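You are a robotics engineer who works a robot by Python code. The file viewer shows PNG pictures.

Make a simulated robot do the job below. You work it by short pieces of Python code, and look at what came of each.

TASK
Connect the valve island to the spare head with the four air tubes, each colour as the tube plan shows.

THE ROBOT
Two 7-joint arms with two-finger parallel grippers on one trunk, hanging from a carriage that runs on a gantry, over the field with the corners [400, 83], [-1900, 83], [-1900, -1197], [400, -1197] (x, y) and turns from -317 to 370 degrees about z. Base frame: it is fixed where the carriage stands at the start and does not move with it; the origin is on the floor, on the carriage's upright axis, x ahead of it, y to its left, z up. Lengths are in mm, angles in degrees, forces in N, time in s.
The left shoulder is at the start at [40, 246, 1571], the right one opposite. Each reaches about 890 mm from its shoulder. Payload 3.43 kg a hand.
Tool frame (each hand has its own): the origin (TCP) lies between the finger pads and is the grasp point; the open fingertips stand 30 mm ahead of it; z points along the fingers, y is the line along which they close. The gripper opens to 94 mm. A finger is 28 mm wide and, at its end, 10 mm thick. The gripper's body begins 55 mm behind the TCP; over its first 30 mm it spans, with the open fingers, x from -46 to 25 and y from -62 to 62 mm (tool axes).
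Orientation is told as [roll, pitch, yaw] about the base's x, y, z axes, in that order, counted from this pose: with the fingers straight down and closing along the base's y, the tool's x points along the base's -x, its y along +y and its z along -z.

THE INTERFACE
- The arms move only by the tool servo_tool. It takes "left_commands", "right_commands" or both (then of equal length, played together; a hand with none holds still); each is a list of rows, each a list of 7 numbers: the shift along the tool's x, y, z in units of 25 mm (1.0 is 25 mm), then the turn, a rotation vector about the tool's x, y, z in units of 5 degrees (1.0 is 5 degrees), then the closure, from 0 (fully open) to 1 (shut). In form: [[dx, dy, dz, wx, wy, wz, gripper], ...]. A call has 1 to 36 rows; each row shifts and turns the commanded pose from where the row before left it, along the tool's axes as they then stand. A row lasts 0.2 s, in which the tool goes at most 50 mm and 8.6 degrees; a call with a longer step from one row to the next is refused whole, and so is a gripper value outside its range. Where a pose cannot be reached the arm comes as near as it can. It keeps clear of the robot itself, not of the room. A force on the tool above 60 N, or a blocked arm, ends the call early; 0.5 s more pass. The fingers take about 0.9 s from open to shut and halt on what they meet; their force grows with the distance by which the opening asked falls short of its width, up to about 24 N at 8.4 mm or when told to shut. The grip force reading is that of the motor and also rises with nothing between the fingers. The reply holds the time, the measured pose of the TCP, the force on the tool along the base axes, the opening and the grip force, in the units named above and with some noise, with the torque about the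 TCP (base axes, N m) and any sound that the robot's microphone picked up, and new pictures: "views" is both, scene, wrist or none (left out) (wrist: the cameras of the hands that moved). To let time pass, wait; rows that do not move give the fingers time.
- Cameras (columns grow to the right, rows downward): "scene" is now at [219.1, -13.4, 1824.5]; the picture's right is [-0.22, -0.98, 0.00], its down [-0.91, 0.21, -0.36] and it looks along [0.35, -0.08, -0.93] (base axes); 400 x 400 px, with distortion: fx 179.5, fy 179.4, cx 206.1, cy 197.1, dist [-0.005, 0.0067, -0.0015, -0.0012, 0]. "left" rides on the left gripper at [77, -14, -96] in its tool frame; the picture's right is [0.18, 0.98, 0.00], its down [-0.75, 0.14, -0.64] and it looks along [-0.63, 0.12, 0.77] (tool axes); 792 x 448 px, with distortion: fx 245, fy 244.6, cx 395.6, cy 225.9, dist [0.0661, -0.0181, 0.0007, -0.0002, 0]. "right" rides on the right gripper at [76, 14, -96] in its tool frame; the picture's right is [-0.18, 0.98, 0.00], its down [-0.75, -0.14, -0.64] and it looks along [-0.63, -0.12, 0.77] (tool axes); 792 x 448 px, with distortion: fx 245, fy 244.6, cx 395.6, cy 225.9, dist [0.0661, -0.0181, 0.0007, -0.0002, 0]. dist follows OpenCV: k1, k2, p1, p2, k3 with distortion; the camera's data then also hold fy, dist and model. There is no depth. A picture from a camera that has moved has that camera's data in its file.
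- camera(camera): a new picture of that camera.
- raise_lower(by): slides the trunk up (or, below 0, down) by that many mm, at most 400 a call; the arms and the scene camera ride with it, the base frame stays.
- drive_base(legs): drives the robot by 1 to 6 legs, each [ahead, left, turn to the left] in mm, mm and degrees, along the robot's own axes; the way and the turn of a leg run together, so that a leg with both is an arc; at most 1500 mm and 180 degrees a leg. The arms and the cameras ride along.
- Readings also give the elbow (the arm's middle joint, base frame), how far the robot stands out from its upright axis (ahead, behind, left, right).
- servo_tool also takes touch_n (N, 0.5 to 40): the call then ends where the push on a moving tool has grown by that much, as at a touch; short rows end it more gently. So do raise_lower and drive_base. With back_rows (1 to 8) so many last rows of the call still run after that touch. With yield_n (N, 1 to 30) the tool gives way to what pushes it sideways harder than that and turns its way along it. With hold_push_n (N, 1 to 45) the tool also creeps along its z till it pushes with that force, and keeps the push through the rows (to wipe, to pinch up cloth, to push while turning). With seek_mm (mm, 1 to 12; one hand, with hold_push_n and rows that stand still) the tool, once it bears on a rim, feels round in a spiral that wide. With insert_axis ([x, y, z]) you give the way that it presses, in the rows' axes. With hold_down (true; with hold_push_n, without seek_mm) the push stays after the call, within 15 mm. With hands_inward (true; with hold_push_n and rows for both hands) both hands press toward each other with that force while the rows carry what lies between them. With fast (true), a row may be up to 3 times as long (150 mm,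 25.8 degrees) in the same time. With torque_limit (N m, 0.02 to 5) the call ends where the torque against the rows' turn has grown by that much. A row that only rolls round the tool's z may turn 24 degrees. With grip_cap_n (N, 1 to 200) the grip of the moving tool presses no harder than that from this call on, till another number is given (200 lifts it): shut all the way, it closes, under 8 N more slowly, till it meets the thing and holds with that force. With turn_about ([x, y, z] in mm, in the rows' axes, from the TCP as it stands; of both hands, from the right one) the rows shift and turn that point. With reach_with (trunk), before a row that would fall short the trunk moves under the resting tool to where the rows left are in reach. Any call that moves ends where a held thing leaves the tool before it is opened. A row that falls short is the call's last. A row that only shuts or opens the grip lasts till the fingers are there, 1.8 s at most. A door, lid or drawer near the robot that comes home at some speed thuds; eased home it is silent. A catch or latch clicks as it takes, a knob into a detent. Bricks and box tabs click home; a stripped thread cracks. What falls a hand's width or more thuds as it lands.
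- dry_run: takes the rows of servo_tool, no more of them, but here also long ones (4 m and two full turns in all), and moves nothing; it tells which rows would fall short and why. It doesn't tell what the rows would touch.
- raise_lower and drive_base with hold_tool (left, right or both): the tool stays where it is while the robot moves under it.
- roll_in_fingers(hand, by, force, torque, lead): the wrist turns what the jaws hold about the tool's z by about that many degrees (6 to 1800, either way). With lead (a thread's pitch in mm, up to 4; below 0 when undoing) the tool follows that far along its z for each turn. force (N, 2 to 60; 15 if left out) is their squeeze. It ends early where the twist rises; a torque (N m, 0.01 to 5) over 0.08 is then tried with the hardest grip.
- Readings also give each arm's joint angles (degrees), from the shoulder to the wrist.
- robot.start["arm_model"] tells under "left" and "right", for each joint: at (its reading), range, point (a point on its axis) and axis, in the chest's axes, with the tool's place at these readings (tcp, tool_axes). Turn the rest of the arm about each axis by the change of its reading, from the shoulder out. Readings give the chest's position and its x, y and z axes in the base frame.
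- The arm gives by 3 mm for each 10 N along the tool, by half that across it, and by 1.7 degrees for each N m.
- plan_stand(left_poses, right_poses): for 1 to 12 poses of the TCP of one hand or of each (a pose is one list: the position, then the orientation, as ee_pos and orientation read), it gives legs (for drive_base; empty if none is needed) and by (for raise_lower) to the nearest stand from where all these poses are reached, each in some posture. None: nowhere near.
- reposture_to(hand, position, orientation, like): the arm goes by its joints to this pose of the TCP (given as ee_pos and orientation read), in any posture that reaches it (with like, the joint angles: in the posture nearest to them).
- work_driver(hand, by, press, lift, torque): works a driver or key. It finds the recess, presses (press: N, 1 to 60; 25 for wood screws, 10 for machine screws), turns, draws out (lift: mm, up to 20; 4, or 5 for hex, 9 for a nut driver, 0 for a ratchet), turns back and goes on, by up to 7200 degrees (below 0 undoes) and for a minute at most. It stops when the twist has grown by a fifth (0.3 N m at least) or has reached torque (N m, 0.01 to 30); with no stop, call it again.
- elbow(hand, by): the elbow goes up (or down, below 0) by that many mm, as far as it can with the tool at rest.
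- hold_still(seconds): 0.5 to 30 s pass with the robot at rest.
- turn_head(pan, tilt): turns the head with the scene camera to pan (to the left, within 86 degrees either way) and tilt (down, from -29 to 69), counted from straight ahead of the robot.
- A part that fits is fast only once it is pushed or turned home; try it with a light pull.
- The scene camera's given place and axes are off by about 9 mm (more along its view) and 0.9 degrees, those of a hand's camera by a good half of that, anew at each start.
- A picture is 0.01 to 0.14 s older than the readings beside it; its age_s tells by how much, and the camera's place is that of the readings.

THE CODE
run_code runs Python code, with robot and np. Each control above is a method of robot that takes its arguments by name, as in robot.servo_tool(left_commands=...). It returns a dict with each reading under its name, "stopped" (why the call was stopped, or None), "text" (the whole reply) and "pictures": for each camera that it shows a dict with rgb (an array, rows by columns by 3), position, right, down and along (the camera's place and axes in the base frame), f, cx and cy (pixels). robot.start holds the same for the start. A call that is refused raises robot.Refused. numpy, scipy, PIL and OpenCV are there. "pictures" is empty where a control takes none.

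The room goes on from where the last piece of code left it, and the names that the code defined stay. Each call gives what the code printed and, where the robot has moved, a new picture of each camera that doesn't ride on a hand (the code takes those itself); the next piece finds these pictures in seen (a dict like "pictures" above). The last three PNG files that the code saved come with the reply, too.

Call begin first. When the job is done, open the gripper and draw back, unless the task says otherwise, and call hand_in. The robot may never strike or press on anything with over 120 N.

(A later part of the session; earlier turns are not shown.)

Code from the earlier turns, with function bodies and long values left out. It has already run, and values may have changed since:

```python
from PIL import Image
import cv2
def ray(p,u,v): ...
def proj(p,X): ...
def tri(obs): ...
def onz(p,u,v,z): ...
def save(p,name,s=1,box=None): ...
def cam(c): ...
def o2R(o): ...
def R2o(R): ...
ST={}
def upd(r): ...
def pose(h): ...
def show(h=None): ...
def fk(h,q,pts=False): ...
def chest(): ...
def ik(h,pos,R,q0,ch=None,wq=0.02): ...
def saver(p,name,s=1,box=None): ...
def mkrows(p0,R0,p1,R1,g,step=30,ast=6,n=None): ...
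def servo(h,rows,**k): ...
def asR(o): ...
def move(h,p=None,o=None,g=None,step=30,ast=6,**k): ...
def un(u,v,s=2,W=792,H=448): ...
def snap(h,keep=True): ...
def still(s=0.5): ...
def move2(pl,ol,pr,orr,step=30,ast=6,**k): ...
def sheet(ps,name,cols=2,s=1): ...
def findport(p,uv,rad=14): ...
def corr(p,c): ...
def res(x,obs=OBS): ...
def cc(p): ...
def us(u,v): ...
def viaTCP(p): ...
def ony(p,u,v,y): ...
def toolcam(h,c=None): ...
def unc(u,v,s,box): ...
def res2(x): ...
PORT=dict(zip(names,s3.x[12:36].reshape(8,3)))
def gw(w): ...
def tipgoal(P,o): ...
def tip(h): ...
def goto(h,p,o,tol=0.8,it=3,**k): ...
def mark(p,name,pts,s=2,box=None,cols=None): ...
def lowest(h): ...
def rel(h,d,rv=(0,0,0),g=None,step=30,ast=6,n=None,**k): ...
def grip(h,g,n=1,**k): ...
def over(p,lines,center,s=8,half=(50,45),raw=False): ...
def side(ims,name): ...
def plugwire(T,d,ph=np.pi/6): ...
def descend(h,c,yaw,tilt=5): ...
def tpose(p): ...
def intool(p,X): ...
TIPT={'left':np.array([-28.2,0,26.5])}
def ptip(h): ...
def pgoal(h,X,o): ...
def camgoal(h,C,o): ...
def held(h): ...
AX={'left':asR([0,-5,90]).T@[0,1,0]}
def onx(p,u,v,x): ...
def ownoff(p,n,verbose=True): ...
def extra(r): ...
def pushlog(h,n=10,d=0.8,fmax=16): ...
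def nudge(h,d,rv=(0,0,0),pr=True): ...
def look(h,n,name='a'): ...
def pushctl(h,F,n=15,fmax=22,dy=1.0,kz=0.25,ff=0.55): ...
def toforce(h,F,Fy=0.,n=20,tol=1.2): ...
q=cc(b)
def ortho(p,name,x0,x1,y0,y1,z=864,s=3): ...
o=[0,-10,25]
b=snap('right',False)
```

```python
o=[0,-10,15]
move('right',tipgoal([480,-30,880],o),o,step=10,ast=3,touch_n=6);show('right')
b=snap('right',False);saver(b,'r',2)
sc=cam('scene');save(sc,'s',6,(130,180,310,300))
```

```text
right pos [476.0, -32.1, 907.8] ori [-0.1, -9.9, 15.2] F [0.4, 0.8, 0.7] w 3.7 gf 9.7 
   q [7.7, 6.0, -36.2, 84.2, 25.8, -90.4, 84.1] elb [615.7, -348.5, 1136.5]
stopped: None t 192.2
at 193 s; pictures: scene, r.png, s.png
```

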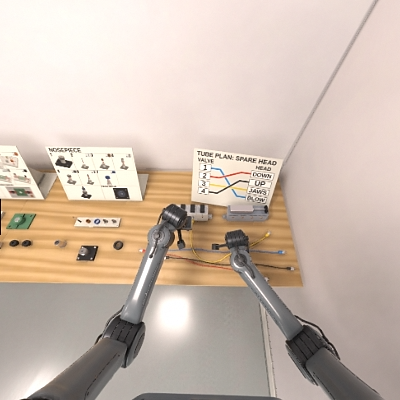

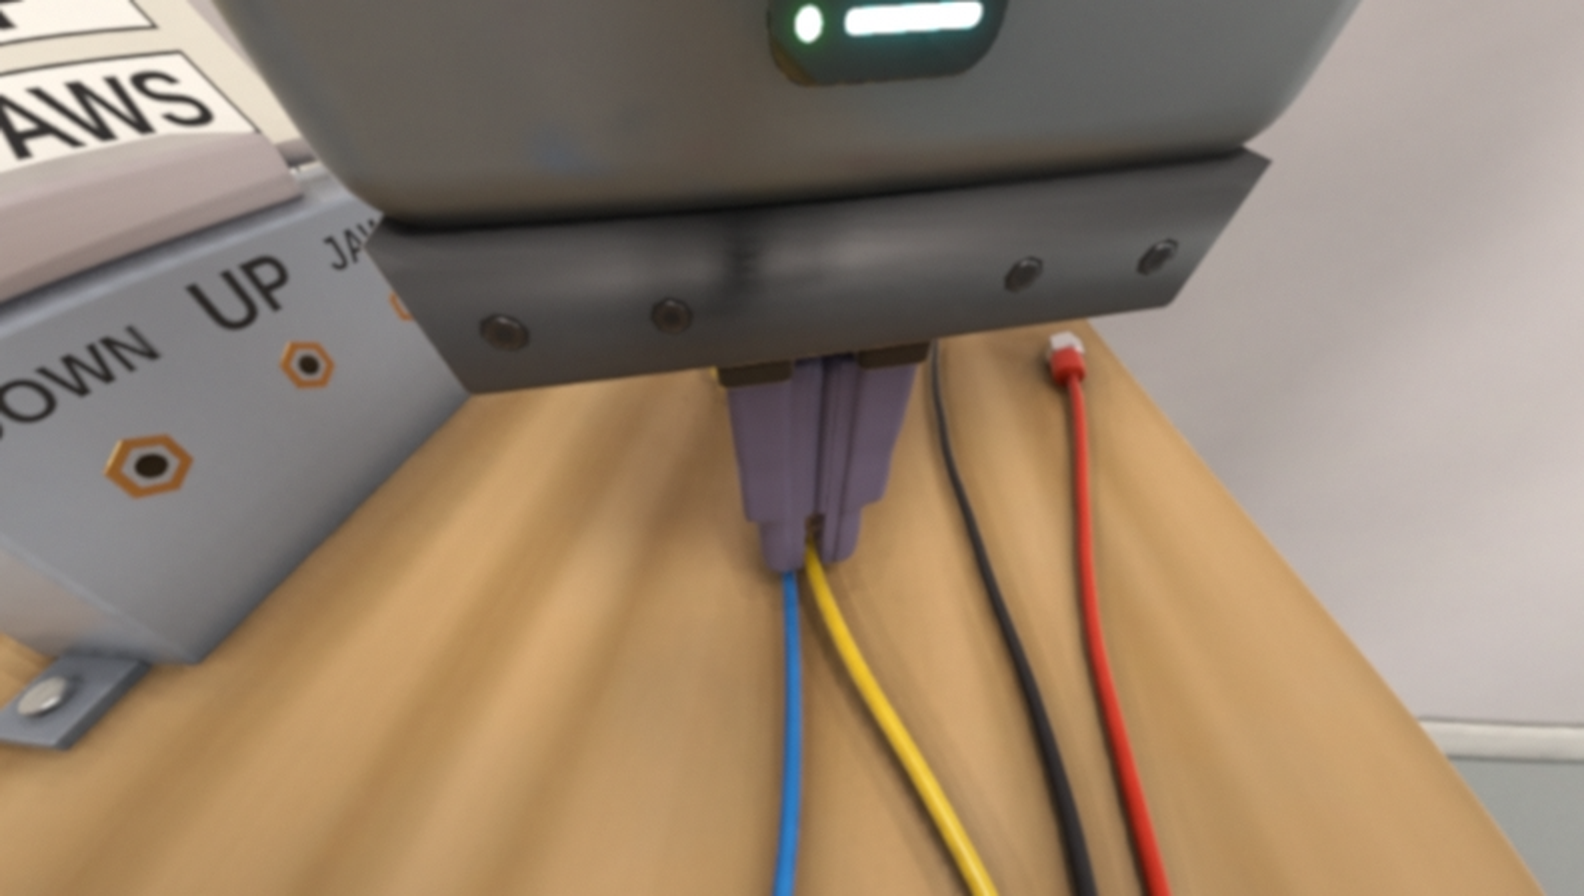

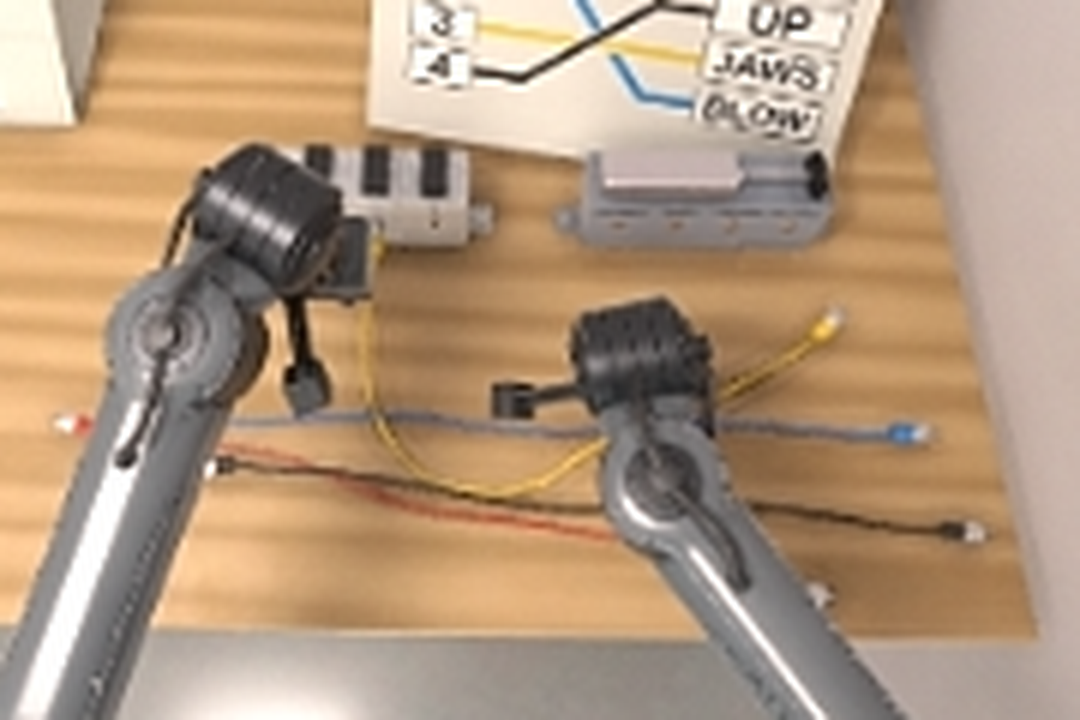

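```python
rel('right',[0,0,-8],step=4)
grip('right',gw(22),1,grip_cap_n=200)
rel('right',[0,0,35],step=12)
o=[0,-5,45]
move('right',tipgoal([625,48,915],o),o,g=gw(34));show('right');print(ST['stands out'])
b=snap('right',False);ortho(b,'a',560,720,0,140,z=867,s=6);saver(b,'r',2)
```

```text
right pos [622.1, 46.3, 943.5] ori [0.2, -4.8, 44.8] F [0.0, -0.9, 0.2] w 33.6 gf 0.1 
   q [10.6, 3.0, -2.0, 82.4, 3.4, -89.4, 43.1] elb [610.8, -327.5, 1142.4]
stopped: None t 197.1
[555.0, 94.0, 305.0, 318.0]
at 197 s; pictures: scene, a.png, r.png
```

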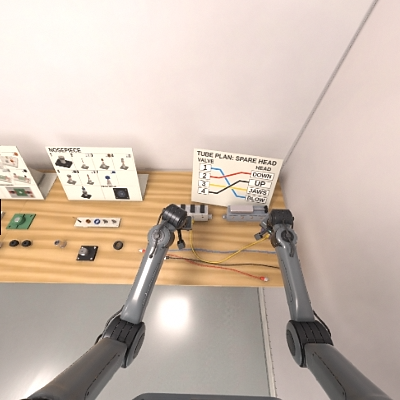

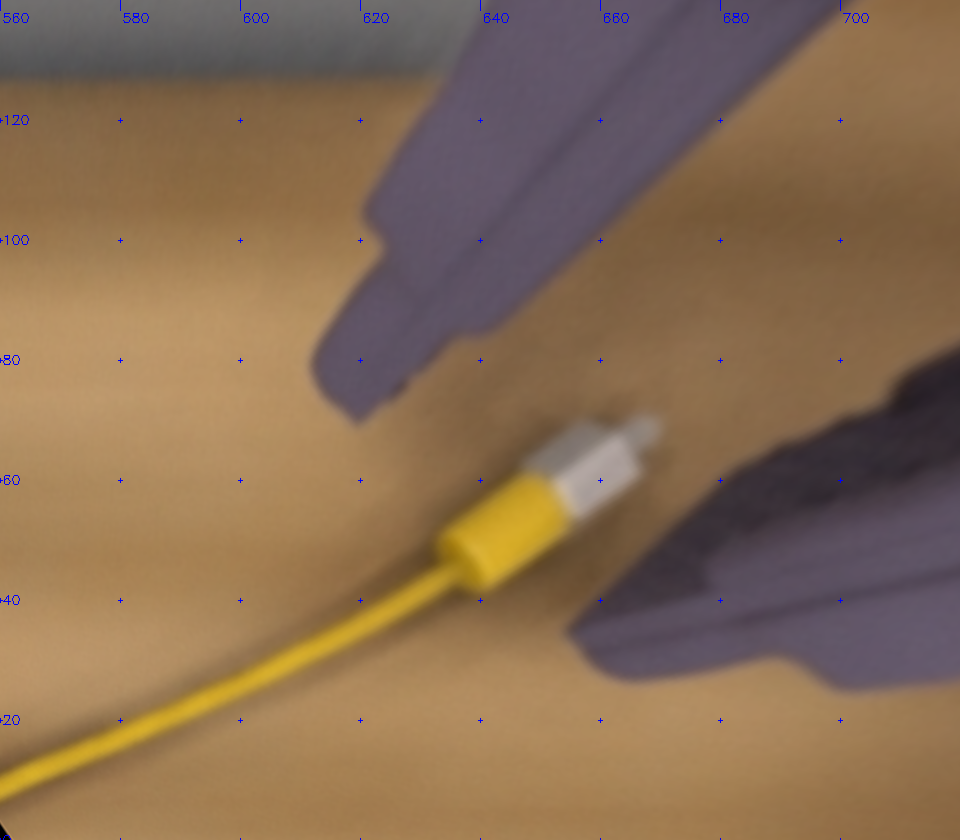

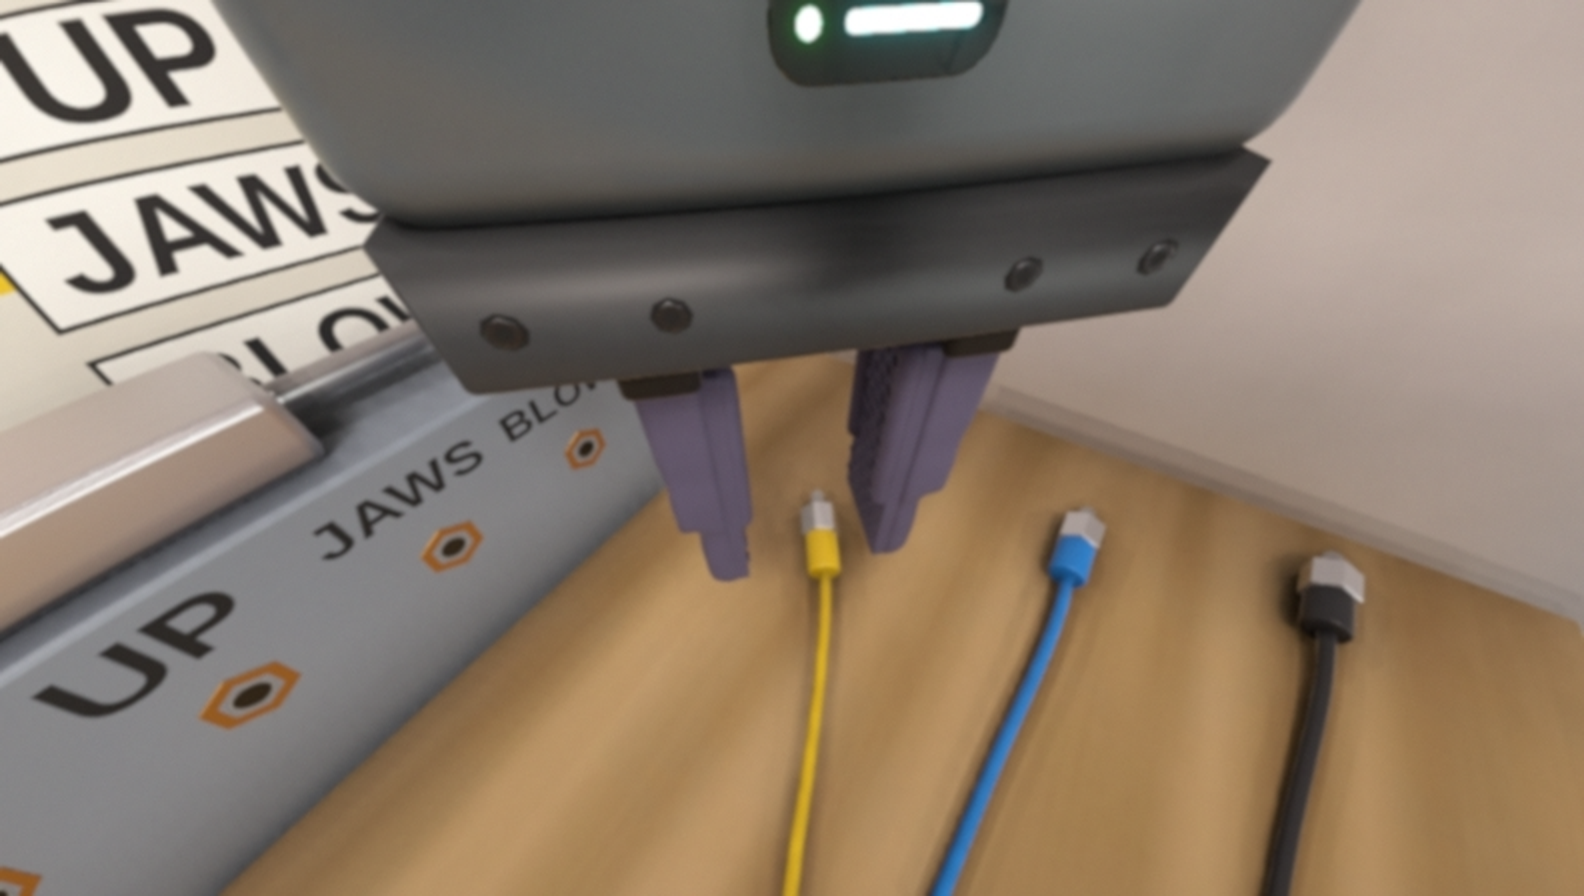

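```python
def dirv(y): return np.array([np.cos(np.radians(y)),np.sin(np.radians(y)),0])
T=np.array([668.5,68.7,867]);yw=36
descend('right',T-26.5*dirv(yw),yw)
b=snap('right',False)
def toolview(p,Tt,tilt=5,s=8):
    # overlay of a plug given in the tool frame
    t,R=tpose(p);T=t+R@Tt;d=R@(asR([0,-tilt,90]).T@[0,1,0])
    return over(p,plugwire(T,d),t+R@[-12,0,25],s,(45,45))[0]
print(intool(b,T))
side([over(b,plugwire(T,dirv(yw)),T-18*dirv(yw),8,(45,45))[0],toolview(b,[-26.5,0,26.5])],'a')
```

```text
STOPPED stopped in row 10 (right hand): the force on the tool changed by as much as was asked; the commanded pose now lies on the row's line, as far along as the tool got
tip [647.13  54.73 861.31] lowest 860.0381682008681 [-0.3, -0.3, 0.8]
[-25.17  -0.73  27.48]
at 202 s; pictures: scene, a.png
```

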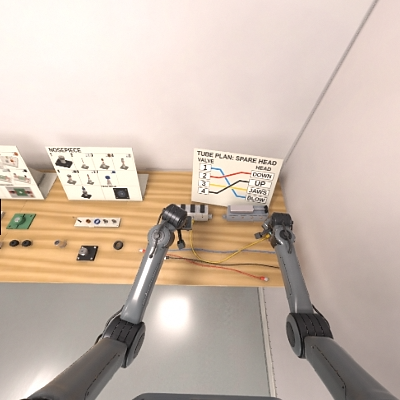

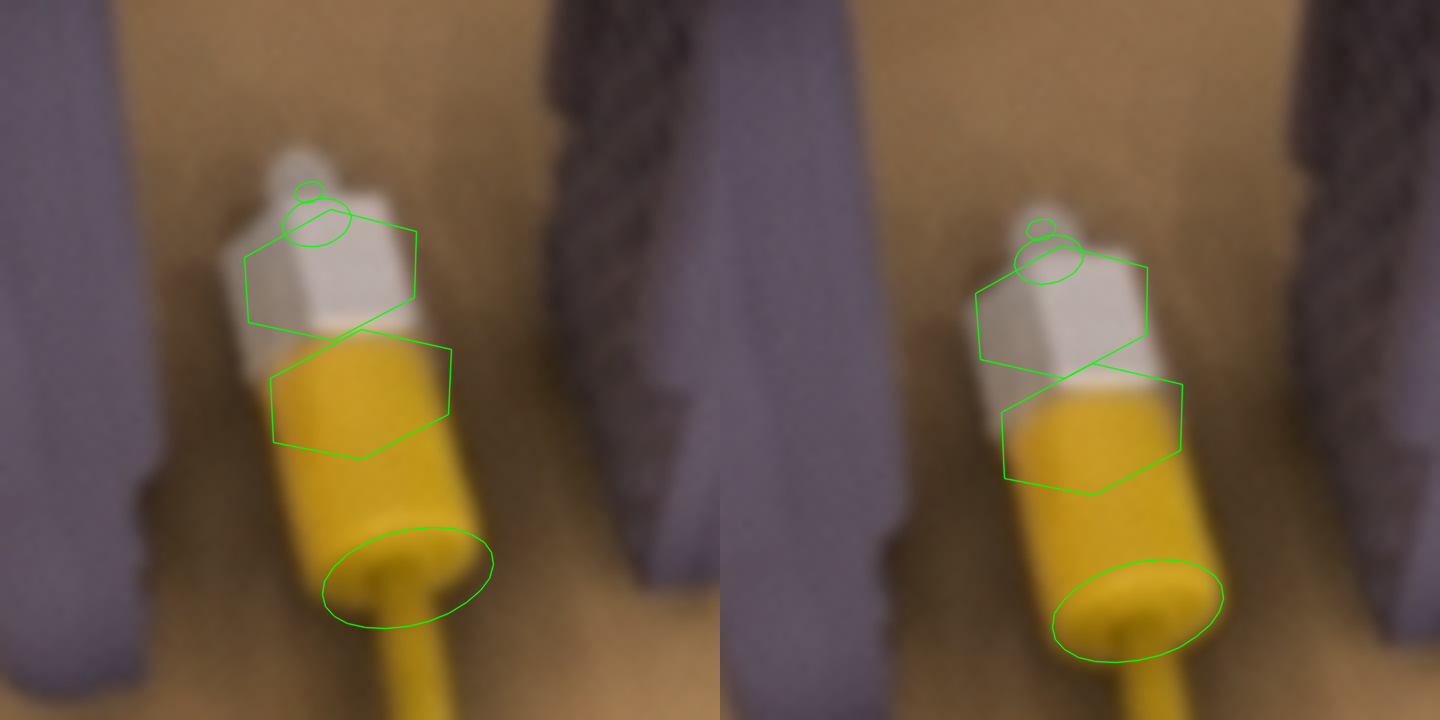

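```python
grip('right',1,2);show('right')
rel('right',[0,0,30],step=8)
TIPT['right']=np.array([-26.3,0,26.5]);AX['right']=AX['left']
b=snap('right',False);im1=toolview(b,TIPT['right'])
o=[0,-5,90]
move('right',pgoal('right',[564.2,100,909.5],o),o,step=12,ast=5);show('right');print(ST['stands out'])
ov=[0,-33,36]
pv=camgoal('left',[370,-22,990],ov);print(pv)
print(robot.dry_run(left_commands=mkrows(*pose('left'),pv,asR(ov),0))['text'])
b=snap('right',False);print(ownoff(b,'JAWS'))
side([im1,toolview(b,TIPT['right'])],'a');saver(b,'r',2)
```

```text
right pos [645.1, 53.4, 891.2] ori [-0.2, -4.9, 36.1] F [0.2, 0.2, 0.7] w 13.5 gf 24.1 
   q [13.6, 3.0, -0.4, 70.1, 6.8, -80.8, 46.7] elb [615.5, -311.8, 1149.4]
stopped: None t 203.5
!! off target right [-0.9  -2.59  1.79] 0.10000000000000037
right pos [563.3, 68.9, 935.4] ori [0.0, -4.9, 90.0] F [-0.2, -0.2, -0.6] w 13.5 gf 23.8 
   q [14.8, 0.8, -3.3, 75.7, -16.2, -85.3, 19.2] elb [599.7, -303.3, 1151.8]
stopped: None t 207.4
[571.0, 94.0, 304.0, 306.0]
[455.18  57.79 951.16]
every row is in reach
  port DOWN [466.13 133.   910.21] -> target-tip [ 1.16 34.87 -1.06]
  port UP [514.58 133.   910.25] -> target-tip [ 1.31 34.87 -1.03]
[ 1.23 34.87 -1.05]
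at 207 s; pictures: scene, a.png, r.png
```

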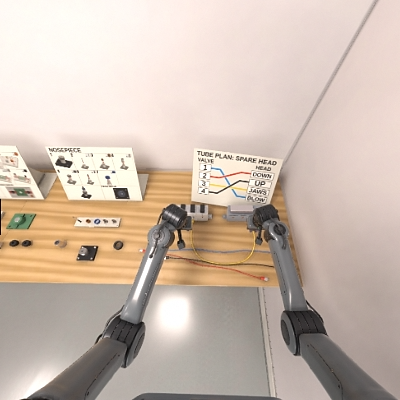

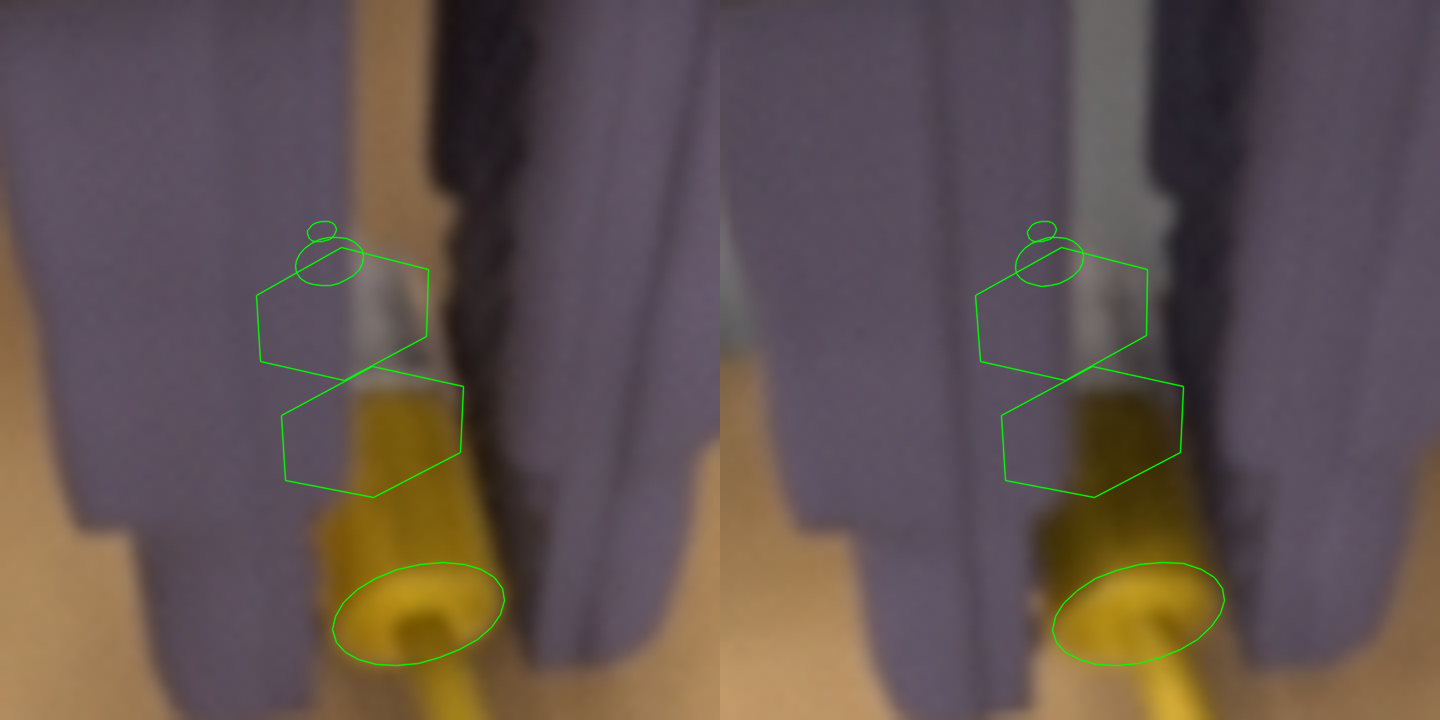

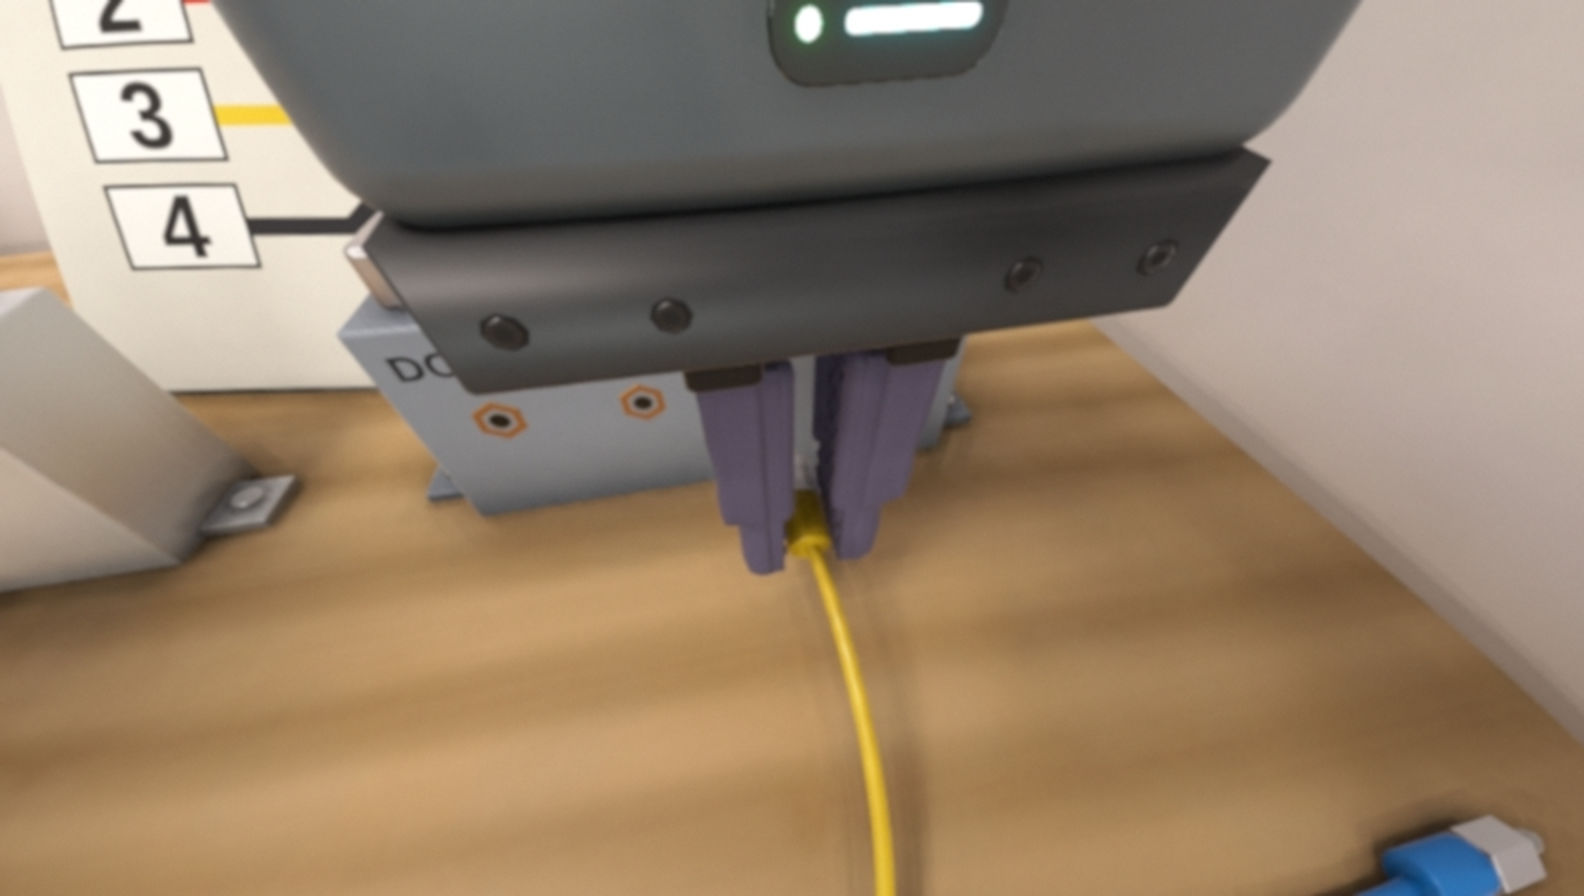

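```python
rel('right',[1.2,27,-1.05],step=5,touch_n=3)
move('left',pv+[-40,0,30],ov,g=0,step=20,ast=5)
move('left',pv,ov,step=10,touch_n=5);show('left')
b=snap('right',False);a=snap('left',False);print(ownoff(b,'JAWS'))
im,box=over(a,[],PORT['JAWS']-[0,8,0],12,(35,30));side([im,toolview(b,TIPT['right'])],'a');saver(a,'l',2)
```

```text
left pos [455.2, 59.0, 949.9] ori [0.2, -32.9, 35.6] F [-0.2, 0.2, 0.4] w 93.9 gf 0.1 
   q [18.7, -7.2, -30.4, 66.8, -25.3, -52.7, 2.7] elb [165.6, -286.9, 1163.6]
stopped: None t 214.1
  port DOWN [466.89 133.   908.42] -> target-tip [-1.9   7.2   0.02]
  port UP [515.75 133.   908.56] -> target-tip [-1.34  7.2   0.16]
[-1.62  7.2   0.09]
at 214 s; pictures: scene, a.png, l.png
```

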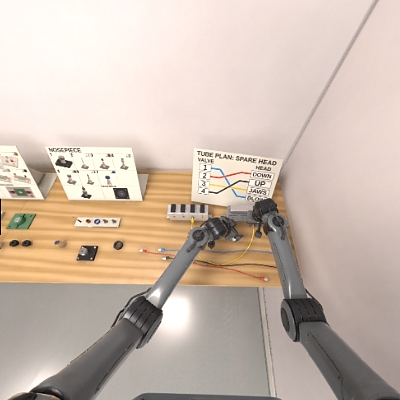

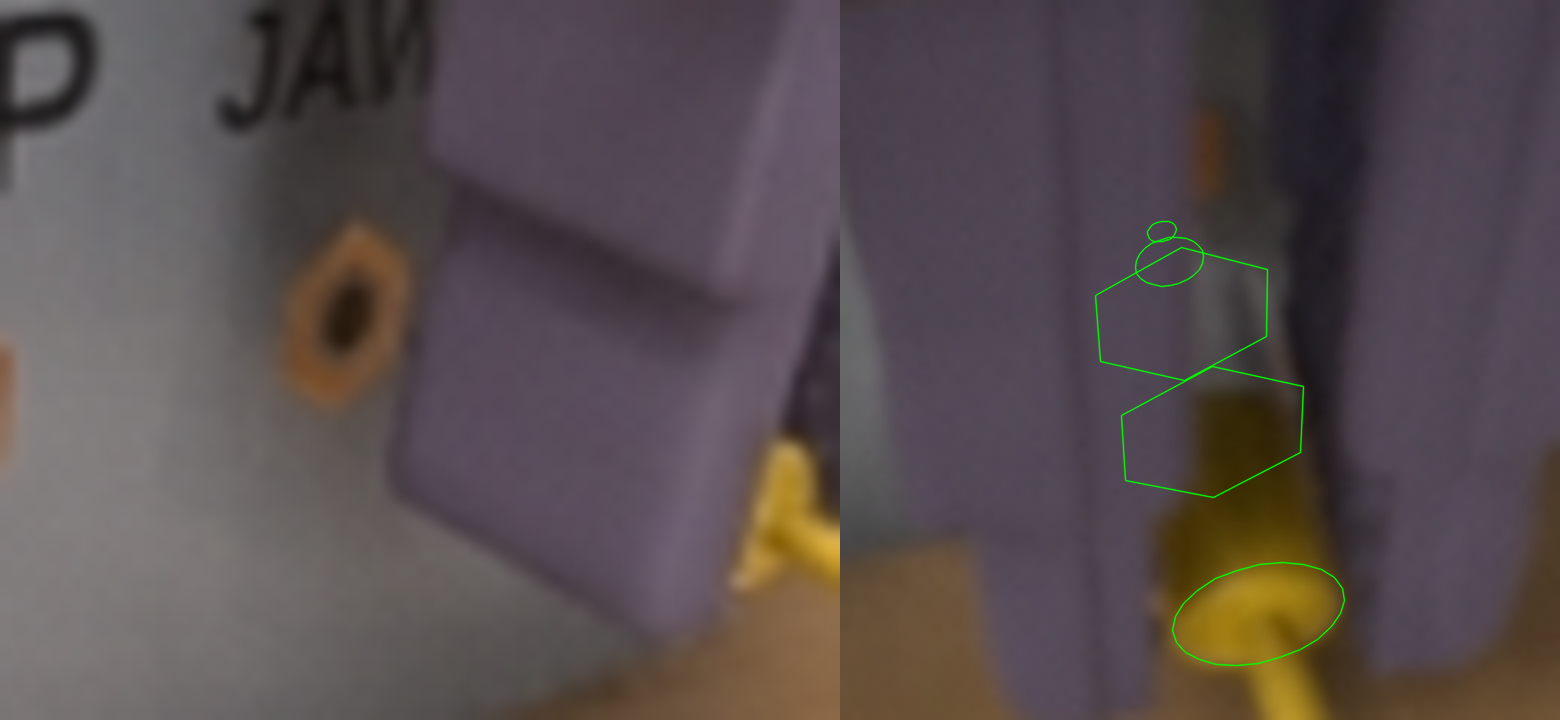

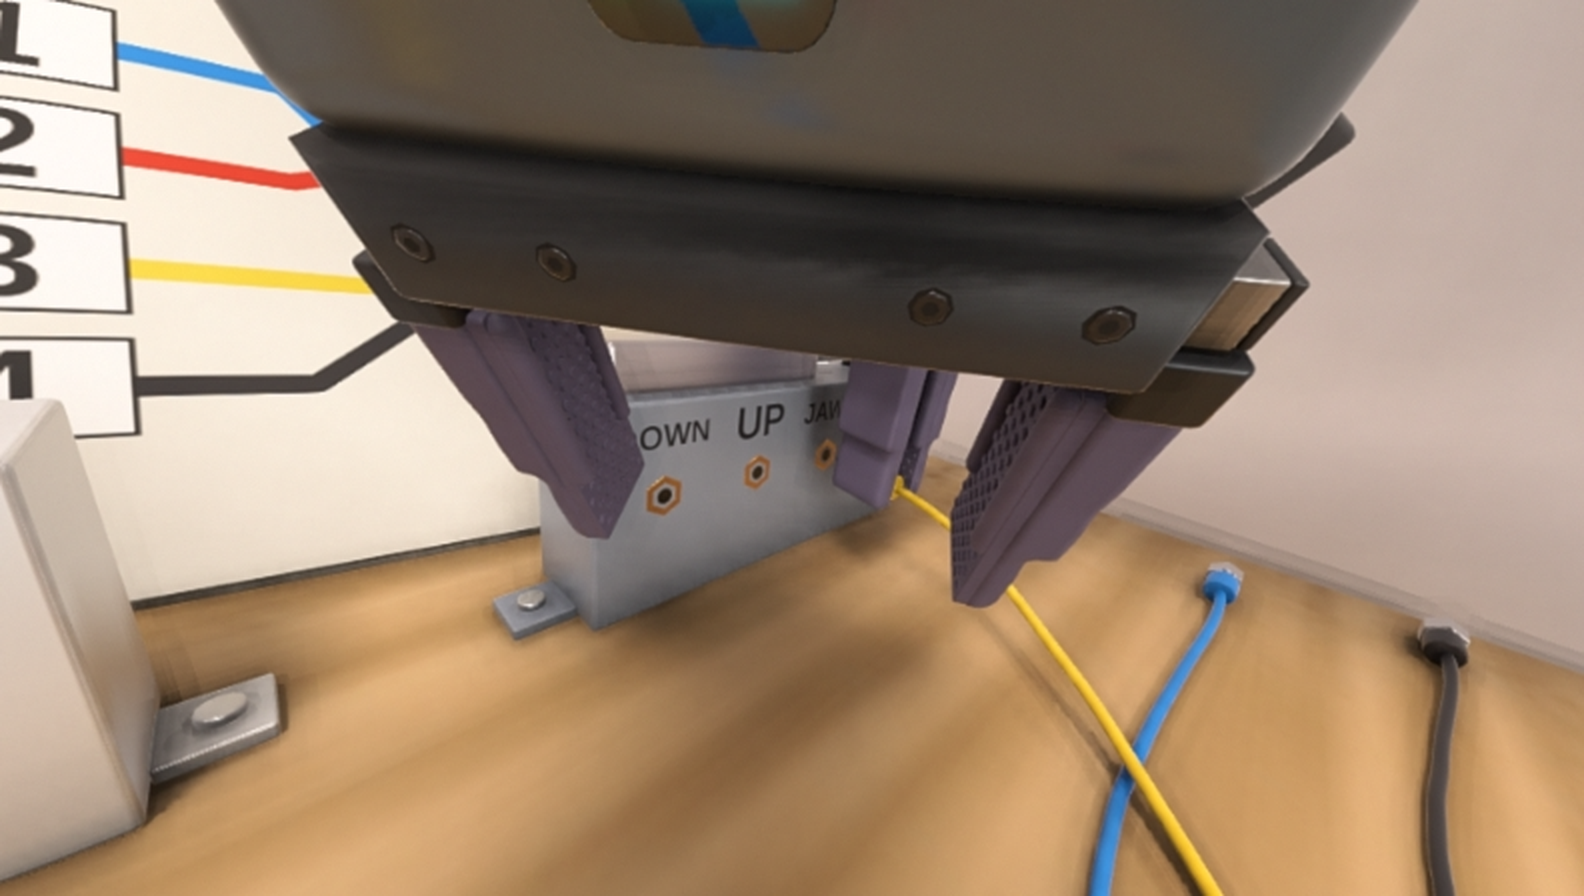

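```python
t,R=pose('right')
corner=t+R@[-14,14.5,30];Tp=ptip('right')
print('model corner-tip',corner-Tp)
c=onx(cc(a),*unc(392,490,12,box),564.2-14.5+1.5);pp=onx(cc(a),*unc(350,315,12,box),564.2)
print(c,pp,'port-tip from side',pp-(c-(corner-Tp)))
b=snap('right',False)
def portwire(X,r=8.3): 
    t=np.linspace(0,2*np.pi,7)+np.pi/6;return [np.array(X)+r*np.stack([np.cos(t),0*t,np.sin(t)],1)]
t,R=tpose(b);Tp=t+R@TIPT['right']
side([over(b,portwire(Tp+[-1.6,7.2,0.1]),Tp,14,(25,25))[0],over(b,[],Tp,14,(25,25))[0]],'a')
```

```text
model corner-tip [-14.56 -11.87  -4.58]
[551.2  116.95 901.5 ] [564.2  134.11 909.15] port-tip from side [-1.56  5.29  3.07]
at 214 s; pictures: a.png
```

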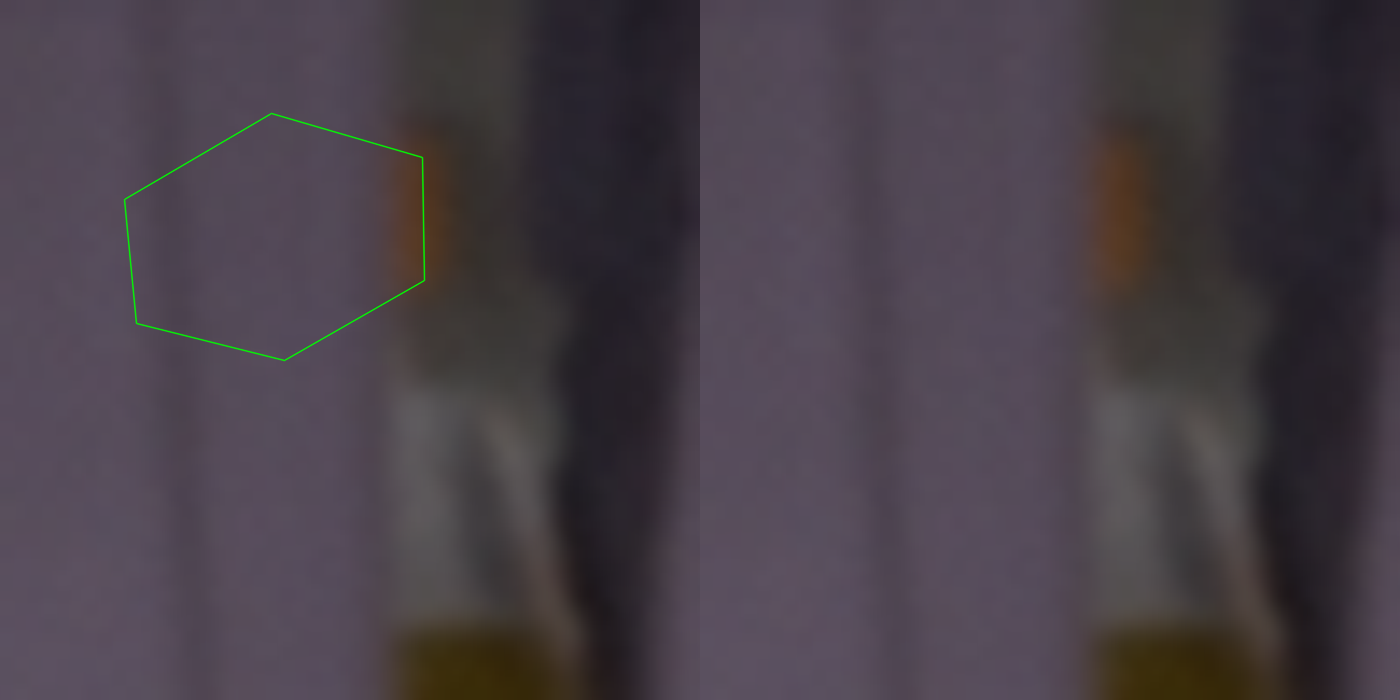

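```python
F=nudge('right',[-1.2,2,1.5])
b=snap('right',False);print(ownoff(b,'JAWS'))
r=rel('right',[0,14,0],step=0.7,touch_n=3)
F=nudge('right',[0,0,0])
a,b=look('right','JAWS')
```

```text
[-1.2  2.   1.5] tip [563.9  128.81 909.29] F [ 0.02  0.09 -0.34] T [0.01, 0.04, 0.0] ori [-0.1, -5.0, 89.7] 13.5 
  port DOWN [467.14 133.   908.99] -> target-tip [ 0.17  4.45 -0.69]
  port UP [515.61 133.   908.95] -> target-tip [ 0.33  4.45 -0.73]
[ 0.25  4.45 -0.71]
STOPPED stopped in row 11 (right hand): the force on the tool changed by as much as was asked; the commanded pose now lies on the row's line, as far along as the tool got
[0 0 0] tip [564.35 134.37 909.24] F [-1.33 -1.01 -2.27] T [-0.08, 0.05, 0.02] ori [-0.1, -4.9, 89.8] 13.5 
  port DOWN [467.23 133.   909.68] -> target-tip [-0.11 -1.67 -0.39]
  port UP [515.68 133.   909.84] -> target-tip [ 0.04 -1.67 -0.23]
at 219 s; pictures: scene, a.png
```

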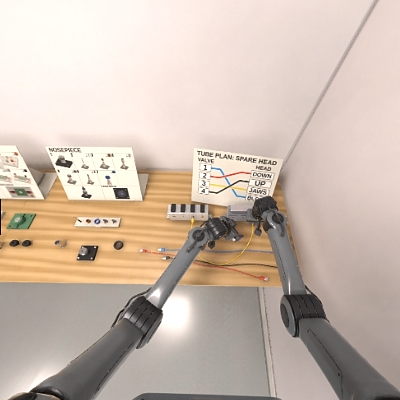

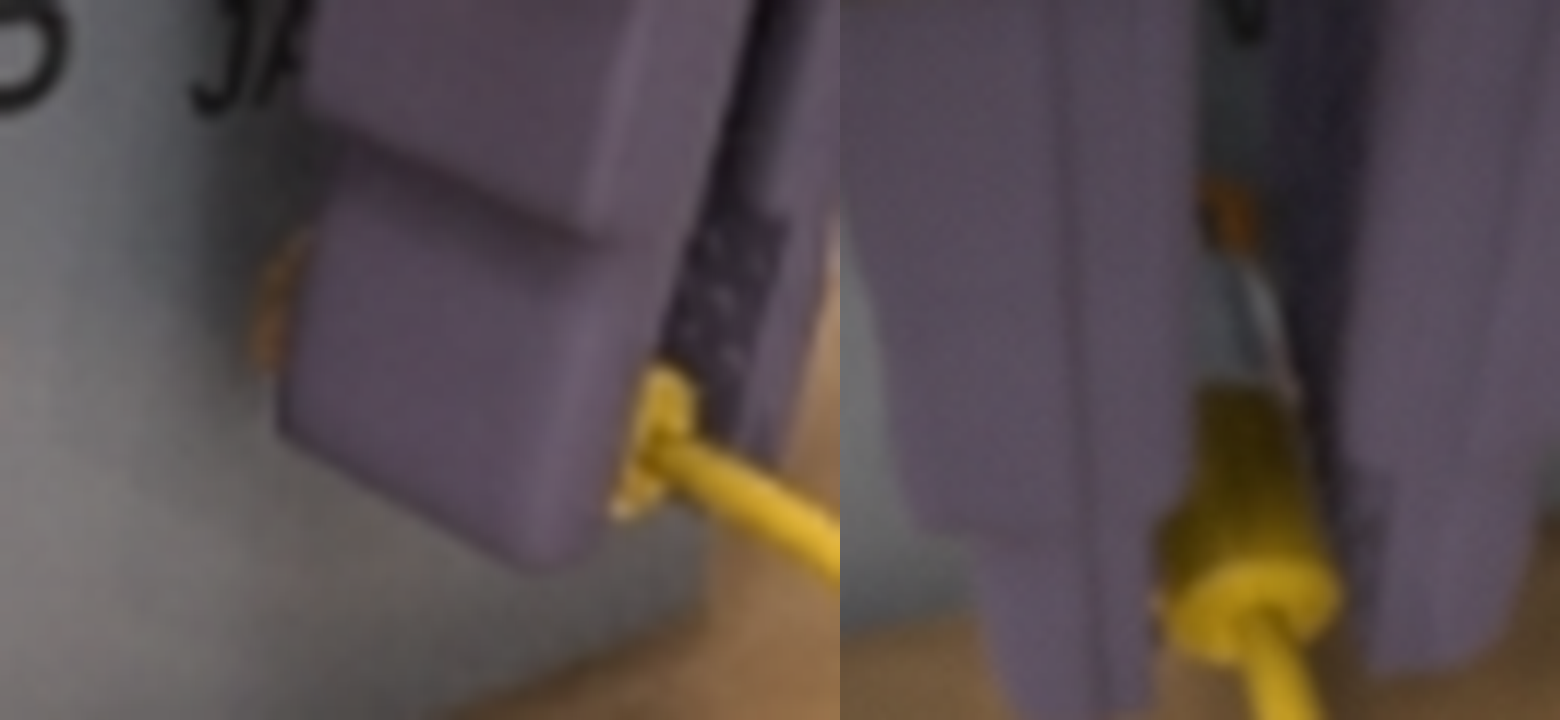

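```python
def pushhome(h,F,n=30,fmax=19,dy=1.0):
    snapped=False
    for i in range(n):
        dz=np.clip(0.3+0.22*F[2],-0.6,1.3);dx=np.clip(0.15*F[0],-0.5,0.5)
        F=nudge(h,[dx,dy,dz])
        if ST.get('heard'): snapped=True;ST.pop('heard')
        if ST['stopped'] or -F[1]>fmax or (snapped and -F[1]>14.5): break
    print('snapped',snapped);return F
ST.pop('heard',None)
F=pushhome('right',F)
a,b=look('right','JAWS')
```

```text
[-0.2  1.  -0.2] tip [564.34 134.72 909.29] F [-0.86 -3.04 -1.51] T [-0.12, 0.0, -0.01] ori [-0.2, -4.8, 89.7] 13.5 
[-0.13  1.   -0.03] tip [564.34 134.72 909.29] F [-0.54 -3.45 -1.28] T [-0.07, -0.01, 0.0] ori [-0.2, -4.8, 89.7] 13.5 
[-0.08  1.    0.02] tip [563.84 134.72 908.79] F [-0.36 -3.76 -0.83] T [-0.06, 0.01, 0.05] ori [-0.2, -4.8, 89.7] 13.5 
[-0.05  1.    0.12] tip [563.24 136.57 908.44] F [-0.62 -5.31 -0.34] T [-0.16, -0.03, -0.01] ori [-0.2, -4.9, 89.7] 13.5 
[-0.09  1.    0.23] tip [563.14 137.07 908.44] F [ 1.09 -5.01 -0.1 ] T [-0.11, -0.03, 0.0] ori [-0.1, -4.9, 89.6] 13.5 
[0.16 1.   0.28] tip [563.79 137.68 907.64] F [ 0.87 -7.43  1.36] T [-0.06, -0.01, -0.01] ori [-0.1, -4.7, 89.7] 13.5 
[0.13 1.   0.6 ] tip [563.79 137.78 907.64] F [ 0.8  -7.93  1.71] T [-0.15, 0.02, -0.04] ori [-0.1, -4.7, 89.7] 13.5 
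[0.12 1.   0.68] tip [564.15 137.9  909.05] F [ 0.83 -9.9   0.37] T [-0.21, -0.01, -0.02] ori [-0.1, -4.5, 89.8] 13.5 
[0.12 1.   0.38] tip [564.19 137.91 908.95] F [  0.67 -10.19  -1.65] T [-0.3, -0.03, -0.05] ori [-0.1, -4.3, 89.7] 13.5 
[ 0.1   1.   -0.06] tip [563.24 139.03 908.75] F [  0.68 -10.39  -2.92] T [-0.33, -0.02, -0.05] ori [-0.2, -4.1, 89.7] 13.5 
[ 0.1   1.   -0.34] tip [564.89 141.97 908.8 ] F [ 1.19 -8.92 -2.19] T [-0.26, 0.0, -0.03] ori [-0.1, -4.2, 89.7] 13.5 {'heard': 'snap'}
[ 0.18  1.   -0.18] tip [562.89 141.65 908.5 ] F [ 1.11 -9.43 -0.61] T [-0.22, -0.07, -0.06] ori [-0.2, -4.4, 89.6] 13.5 
[0.17 1.   0.17] tip [562.79 141.67 908.5 ] F [  0.8  -10.01  -1.34] T [-0.26, 0.0, 0.0] ori [-0.1, -4.2, 89.7] 13.5 
[0.12 1.   0.01] tip [562.8  141.73 908.45] F [ -0.51 -12.     0.17] T [-0.31, -0.02, 0.03] ori [0.0, -4.1, 89.8] 13.5 
[-0.08  1.    0.34] tip [562.8  141.73 908.45] F [ -0.75 -11.97   0.06] T [-0.32, 0.02, 0.06] ori [0.0, -4.1, 89.8] 13.5 
[-0.11  1.    0.31] tip [562.85 141.84 908.45] F [ -0.81 -16.38   2.82] T [-0.31, 0.03, 0.03] ori [-0.1, -3.9, 90.0] 13.4 
snapped True
  port DOWN [466.64 133.   909.16] -> target-tip [-0.32 -9.73 -0.49]
  port UP [515.17 133.   909.4 ] -> target-tip [-0.08 -9.73 -0.25]
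  port BLOW [611.68 133.   909.79] -> target-tip [-0.17 -9.73  0.14]
at 233 s; pictures: scene, a.png
```

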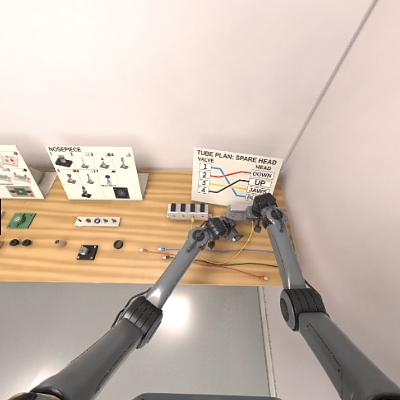

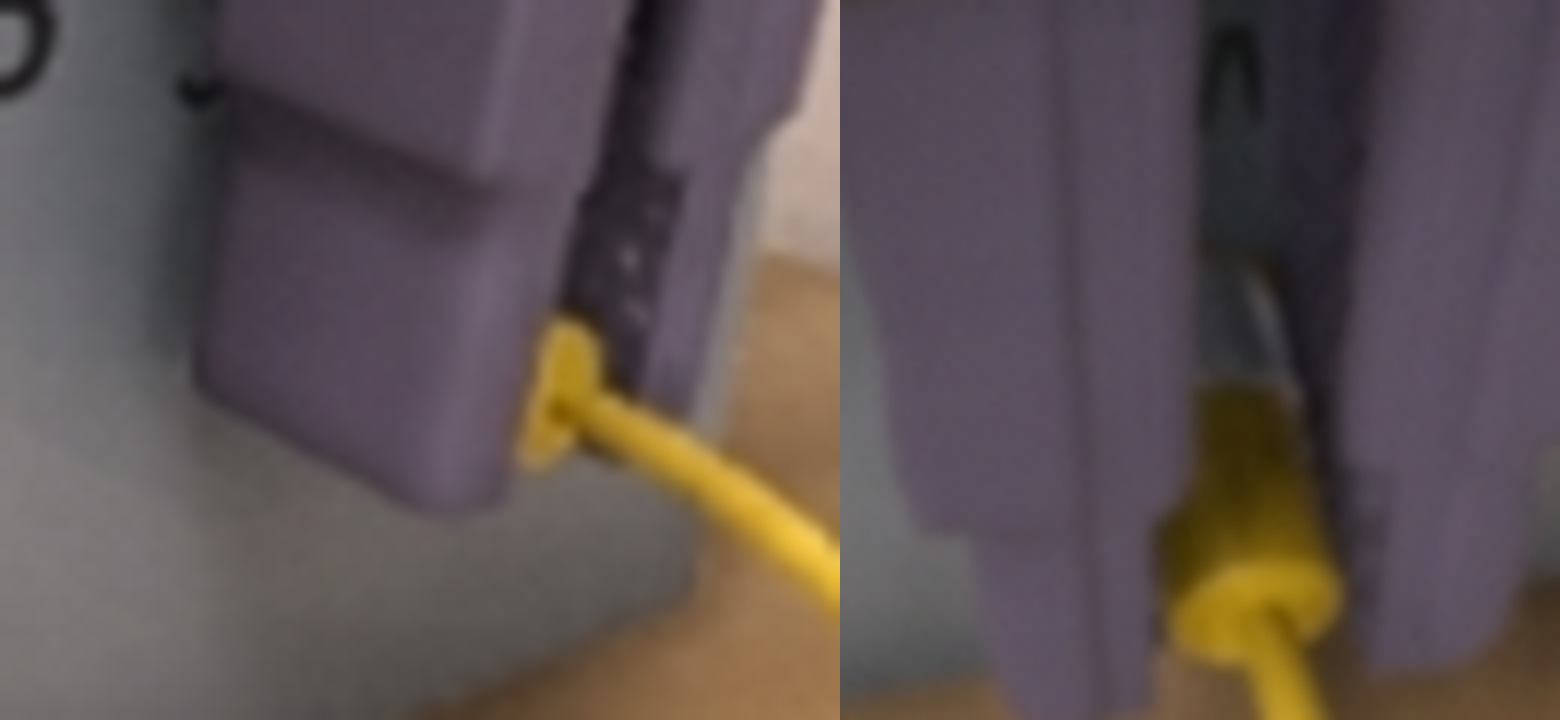

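```python
def pulltest(h,F,Fy=4.5):
    y0=None
    for i in range(14):
        if F[1]>Fy-1: break
        dy=-2.2 if F[1]<-4 else -1.3
        F=nudge(h,[np.clip(0.15*F[0],-.5,.5),dy,np.clip(0.45*dy+0.22*F[2],-2,1)],pr=False)
        print('  tip',ptip(h),'F',F,{k:v for k,v in ST.items() if k=='heard'})
    for i in range(3):
        if abs(F[1])<1.6: break
        dy=np.clip(0.55*F[1],-2,2.5)
        F=nudge(h,[np.clip(0.15*F[0],-.5,.5),dy,np.clip(0.45*dy+0.22*F[2],-2,2)],pr=False)
        print('  relax',ptip(h),'F',F)
    return F
def release(h):
    grip(h,gw(30),1)
    rel(h,[0,-8,0],step=4)
    a=snap(h,False)
    rel(h,[0,-12,50],step=10)
    return a
F=pulltest('right',F)
b=release('right');a=snap('left',False)
side([over(a,[],PORT['JAWS']-[0,12,0],12,(35,30))[0],over(b,[],PORT['JAWS']-[0,12,0],8,(45,45))[0]],'a')
move('left',pv+[-60,-10,70],ov,step=20)
move2([170,-30,1080],[0,0,90],[600,-30,1080],[0,0,90])
show();print(ST['stands out'])
still();a=snap('left',False);b=snap('right',False)
Image.fromarray(np.vstack([ortho(a,None,-50,790,-200,150,s=1.9),ortho(b,None,-50,790,-200,150,s=1.9)])).save('o.png')
sc=cam('scene');save(sc,'s',6,(130,180,310,300))
```

```text
tip [562.9  141.83 908.45] F [ -0.36 -11.75  -0.56] {}
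  tip [562.94 141.9  908.55] F [ 1.54 -6.53 -1.53] {}
  tip [562.89 141.88 908.54] F [ 1.09 -6.82  3.04] {}
  tip [562.95 141.71 908.59] F [ 0.12  0.13 -0.43] {}
  tip [562.95 141.79 908.59] F [ 0.06  2.9  -1.29] {}
  tip [562.95 141.78 908.69] F [-0.09  3.39 -0.15] {}
  tip [562.95 141.74 908.69] F [-0.32  6.53  0.18] {}
  relax [563.   141.58 908.59] F [1.63 3.57 0.47]
  relax [563.05 141.69 908.59] F [-0.18  0.18  0.34]
STOPPED stopped in row 4 (right hand): the arm was blocked (forearm on something outside); the commanded pose is now the measured one
left pos [357.5, 34.2, 1030.3] ori [-2.6, -28.1, 45.9] F [-0.7, 0.4, -0.6] w 93.9 gf 0.0 
   q [76.3, 22.0, -110.2, 93.9, -36.8, -22.7, 107.1] elb [3.8, -103.5, 1385.2]
right pos [567.8, 72.7, 997.5] ori [-0.1, -4.7, 89.9] F [0.7, 0.1, -0.1] w 29.5 gf 0.1 
   q [46.2, 27.6, -51.3, 70.4, -83.3, -42.5, 115.3] elb [731.9, -182.7, 1269.0]
stopped: stopped in row 4 (right hand): the arm was blocked (forearm on something outside); the commanded pose is now the measured one t 253.1
[593.0, 94.0, 422.0, 465.0]
at 254 s; pictures: scene, a.png, o.png, s.png
```

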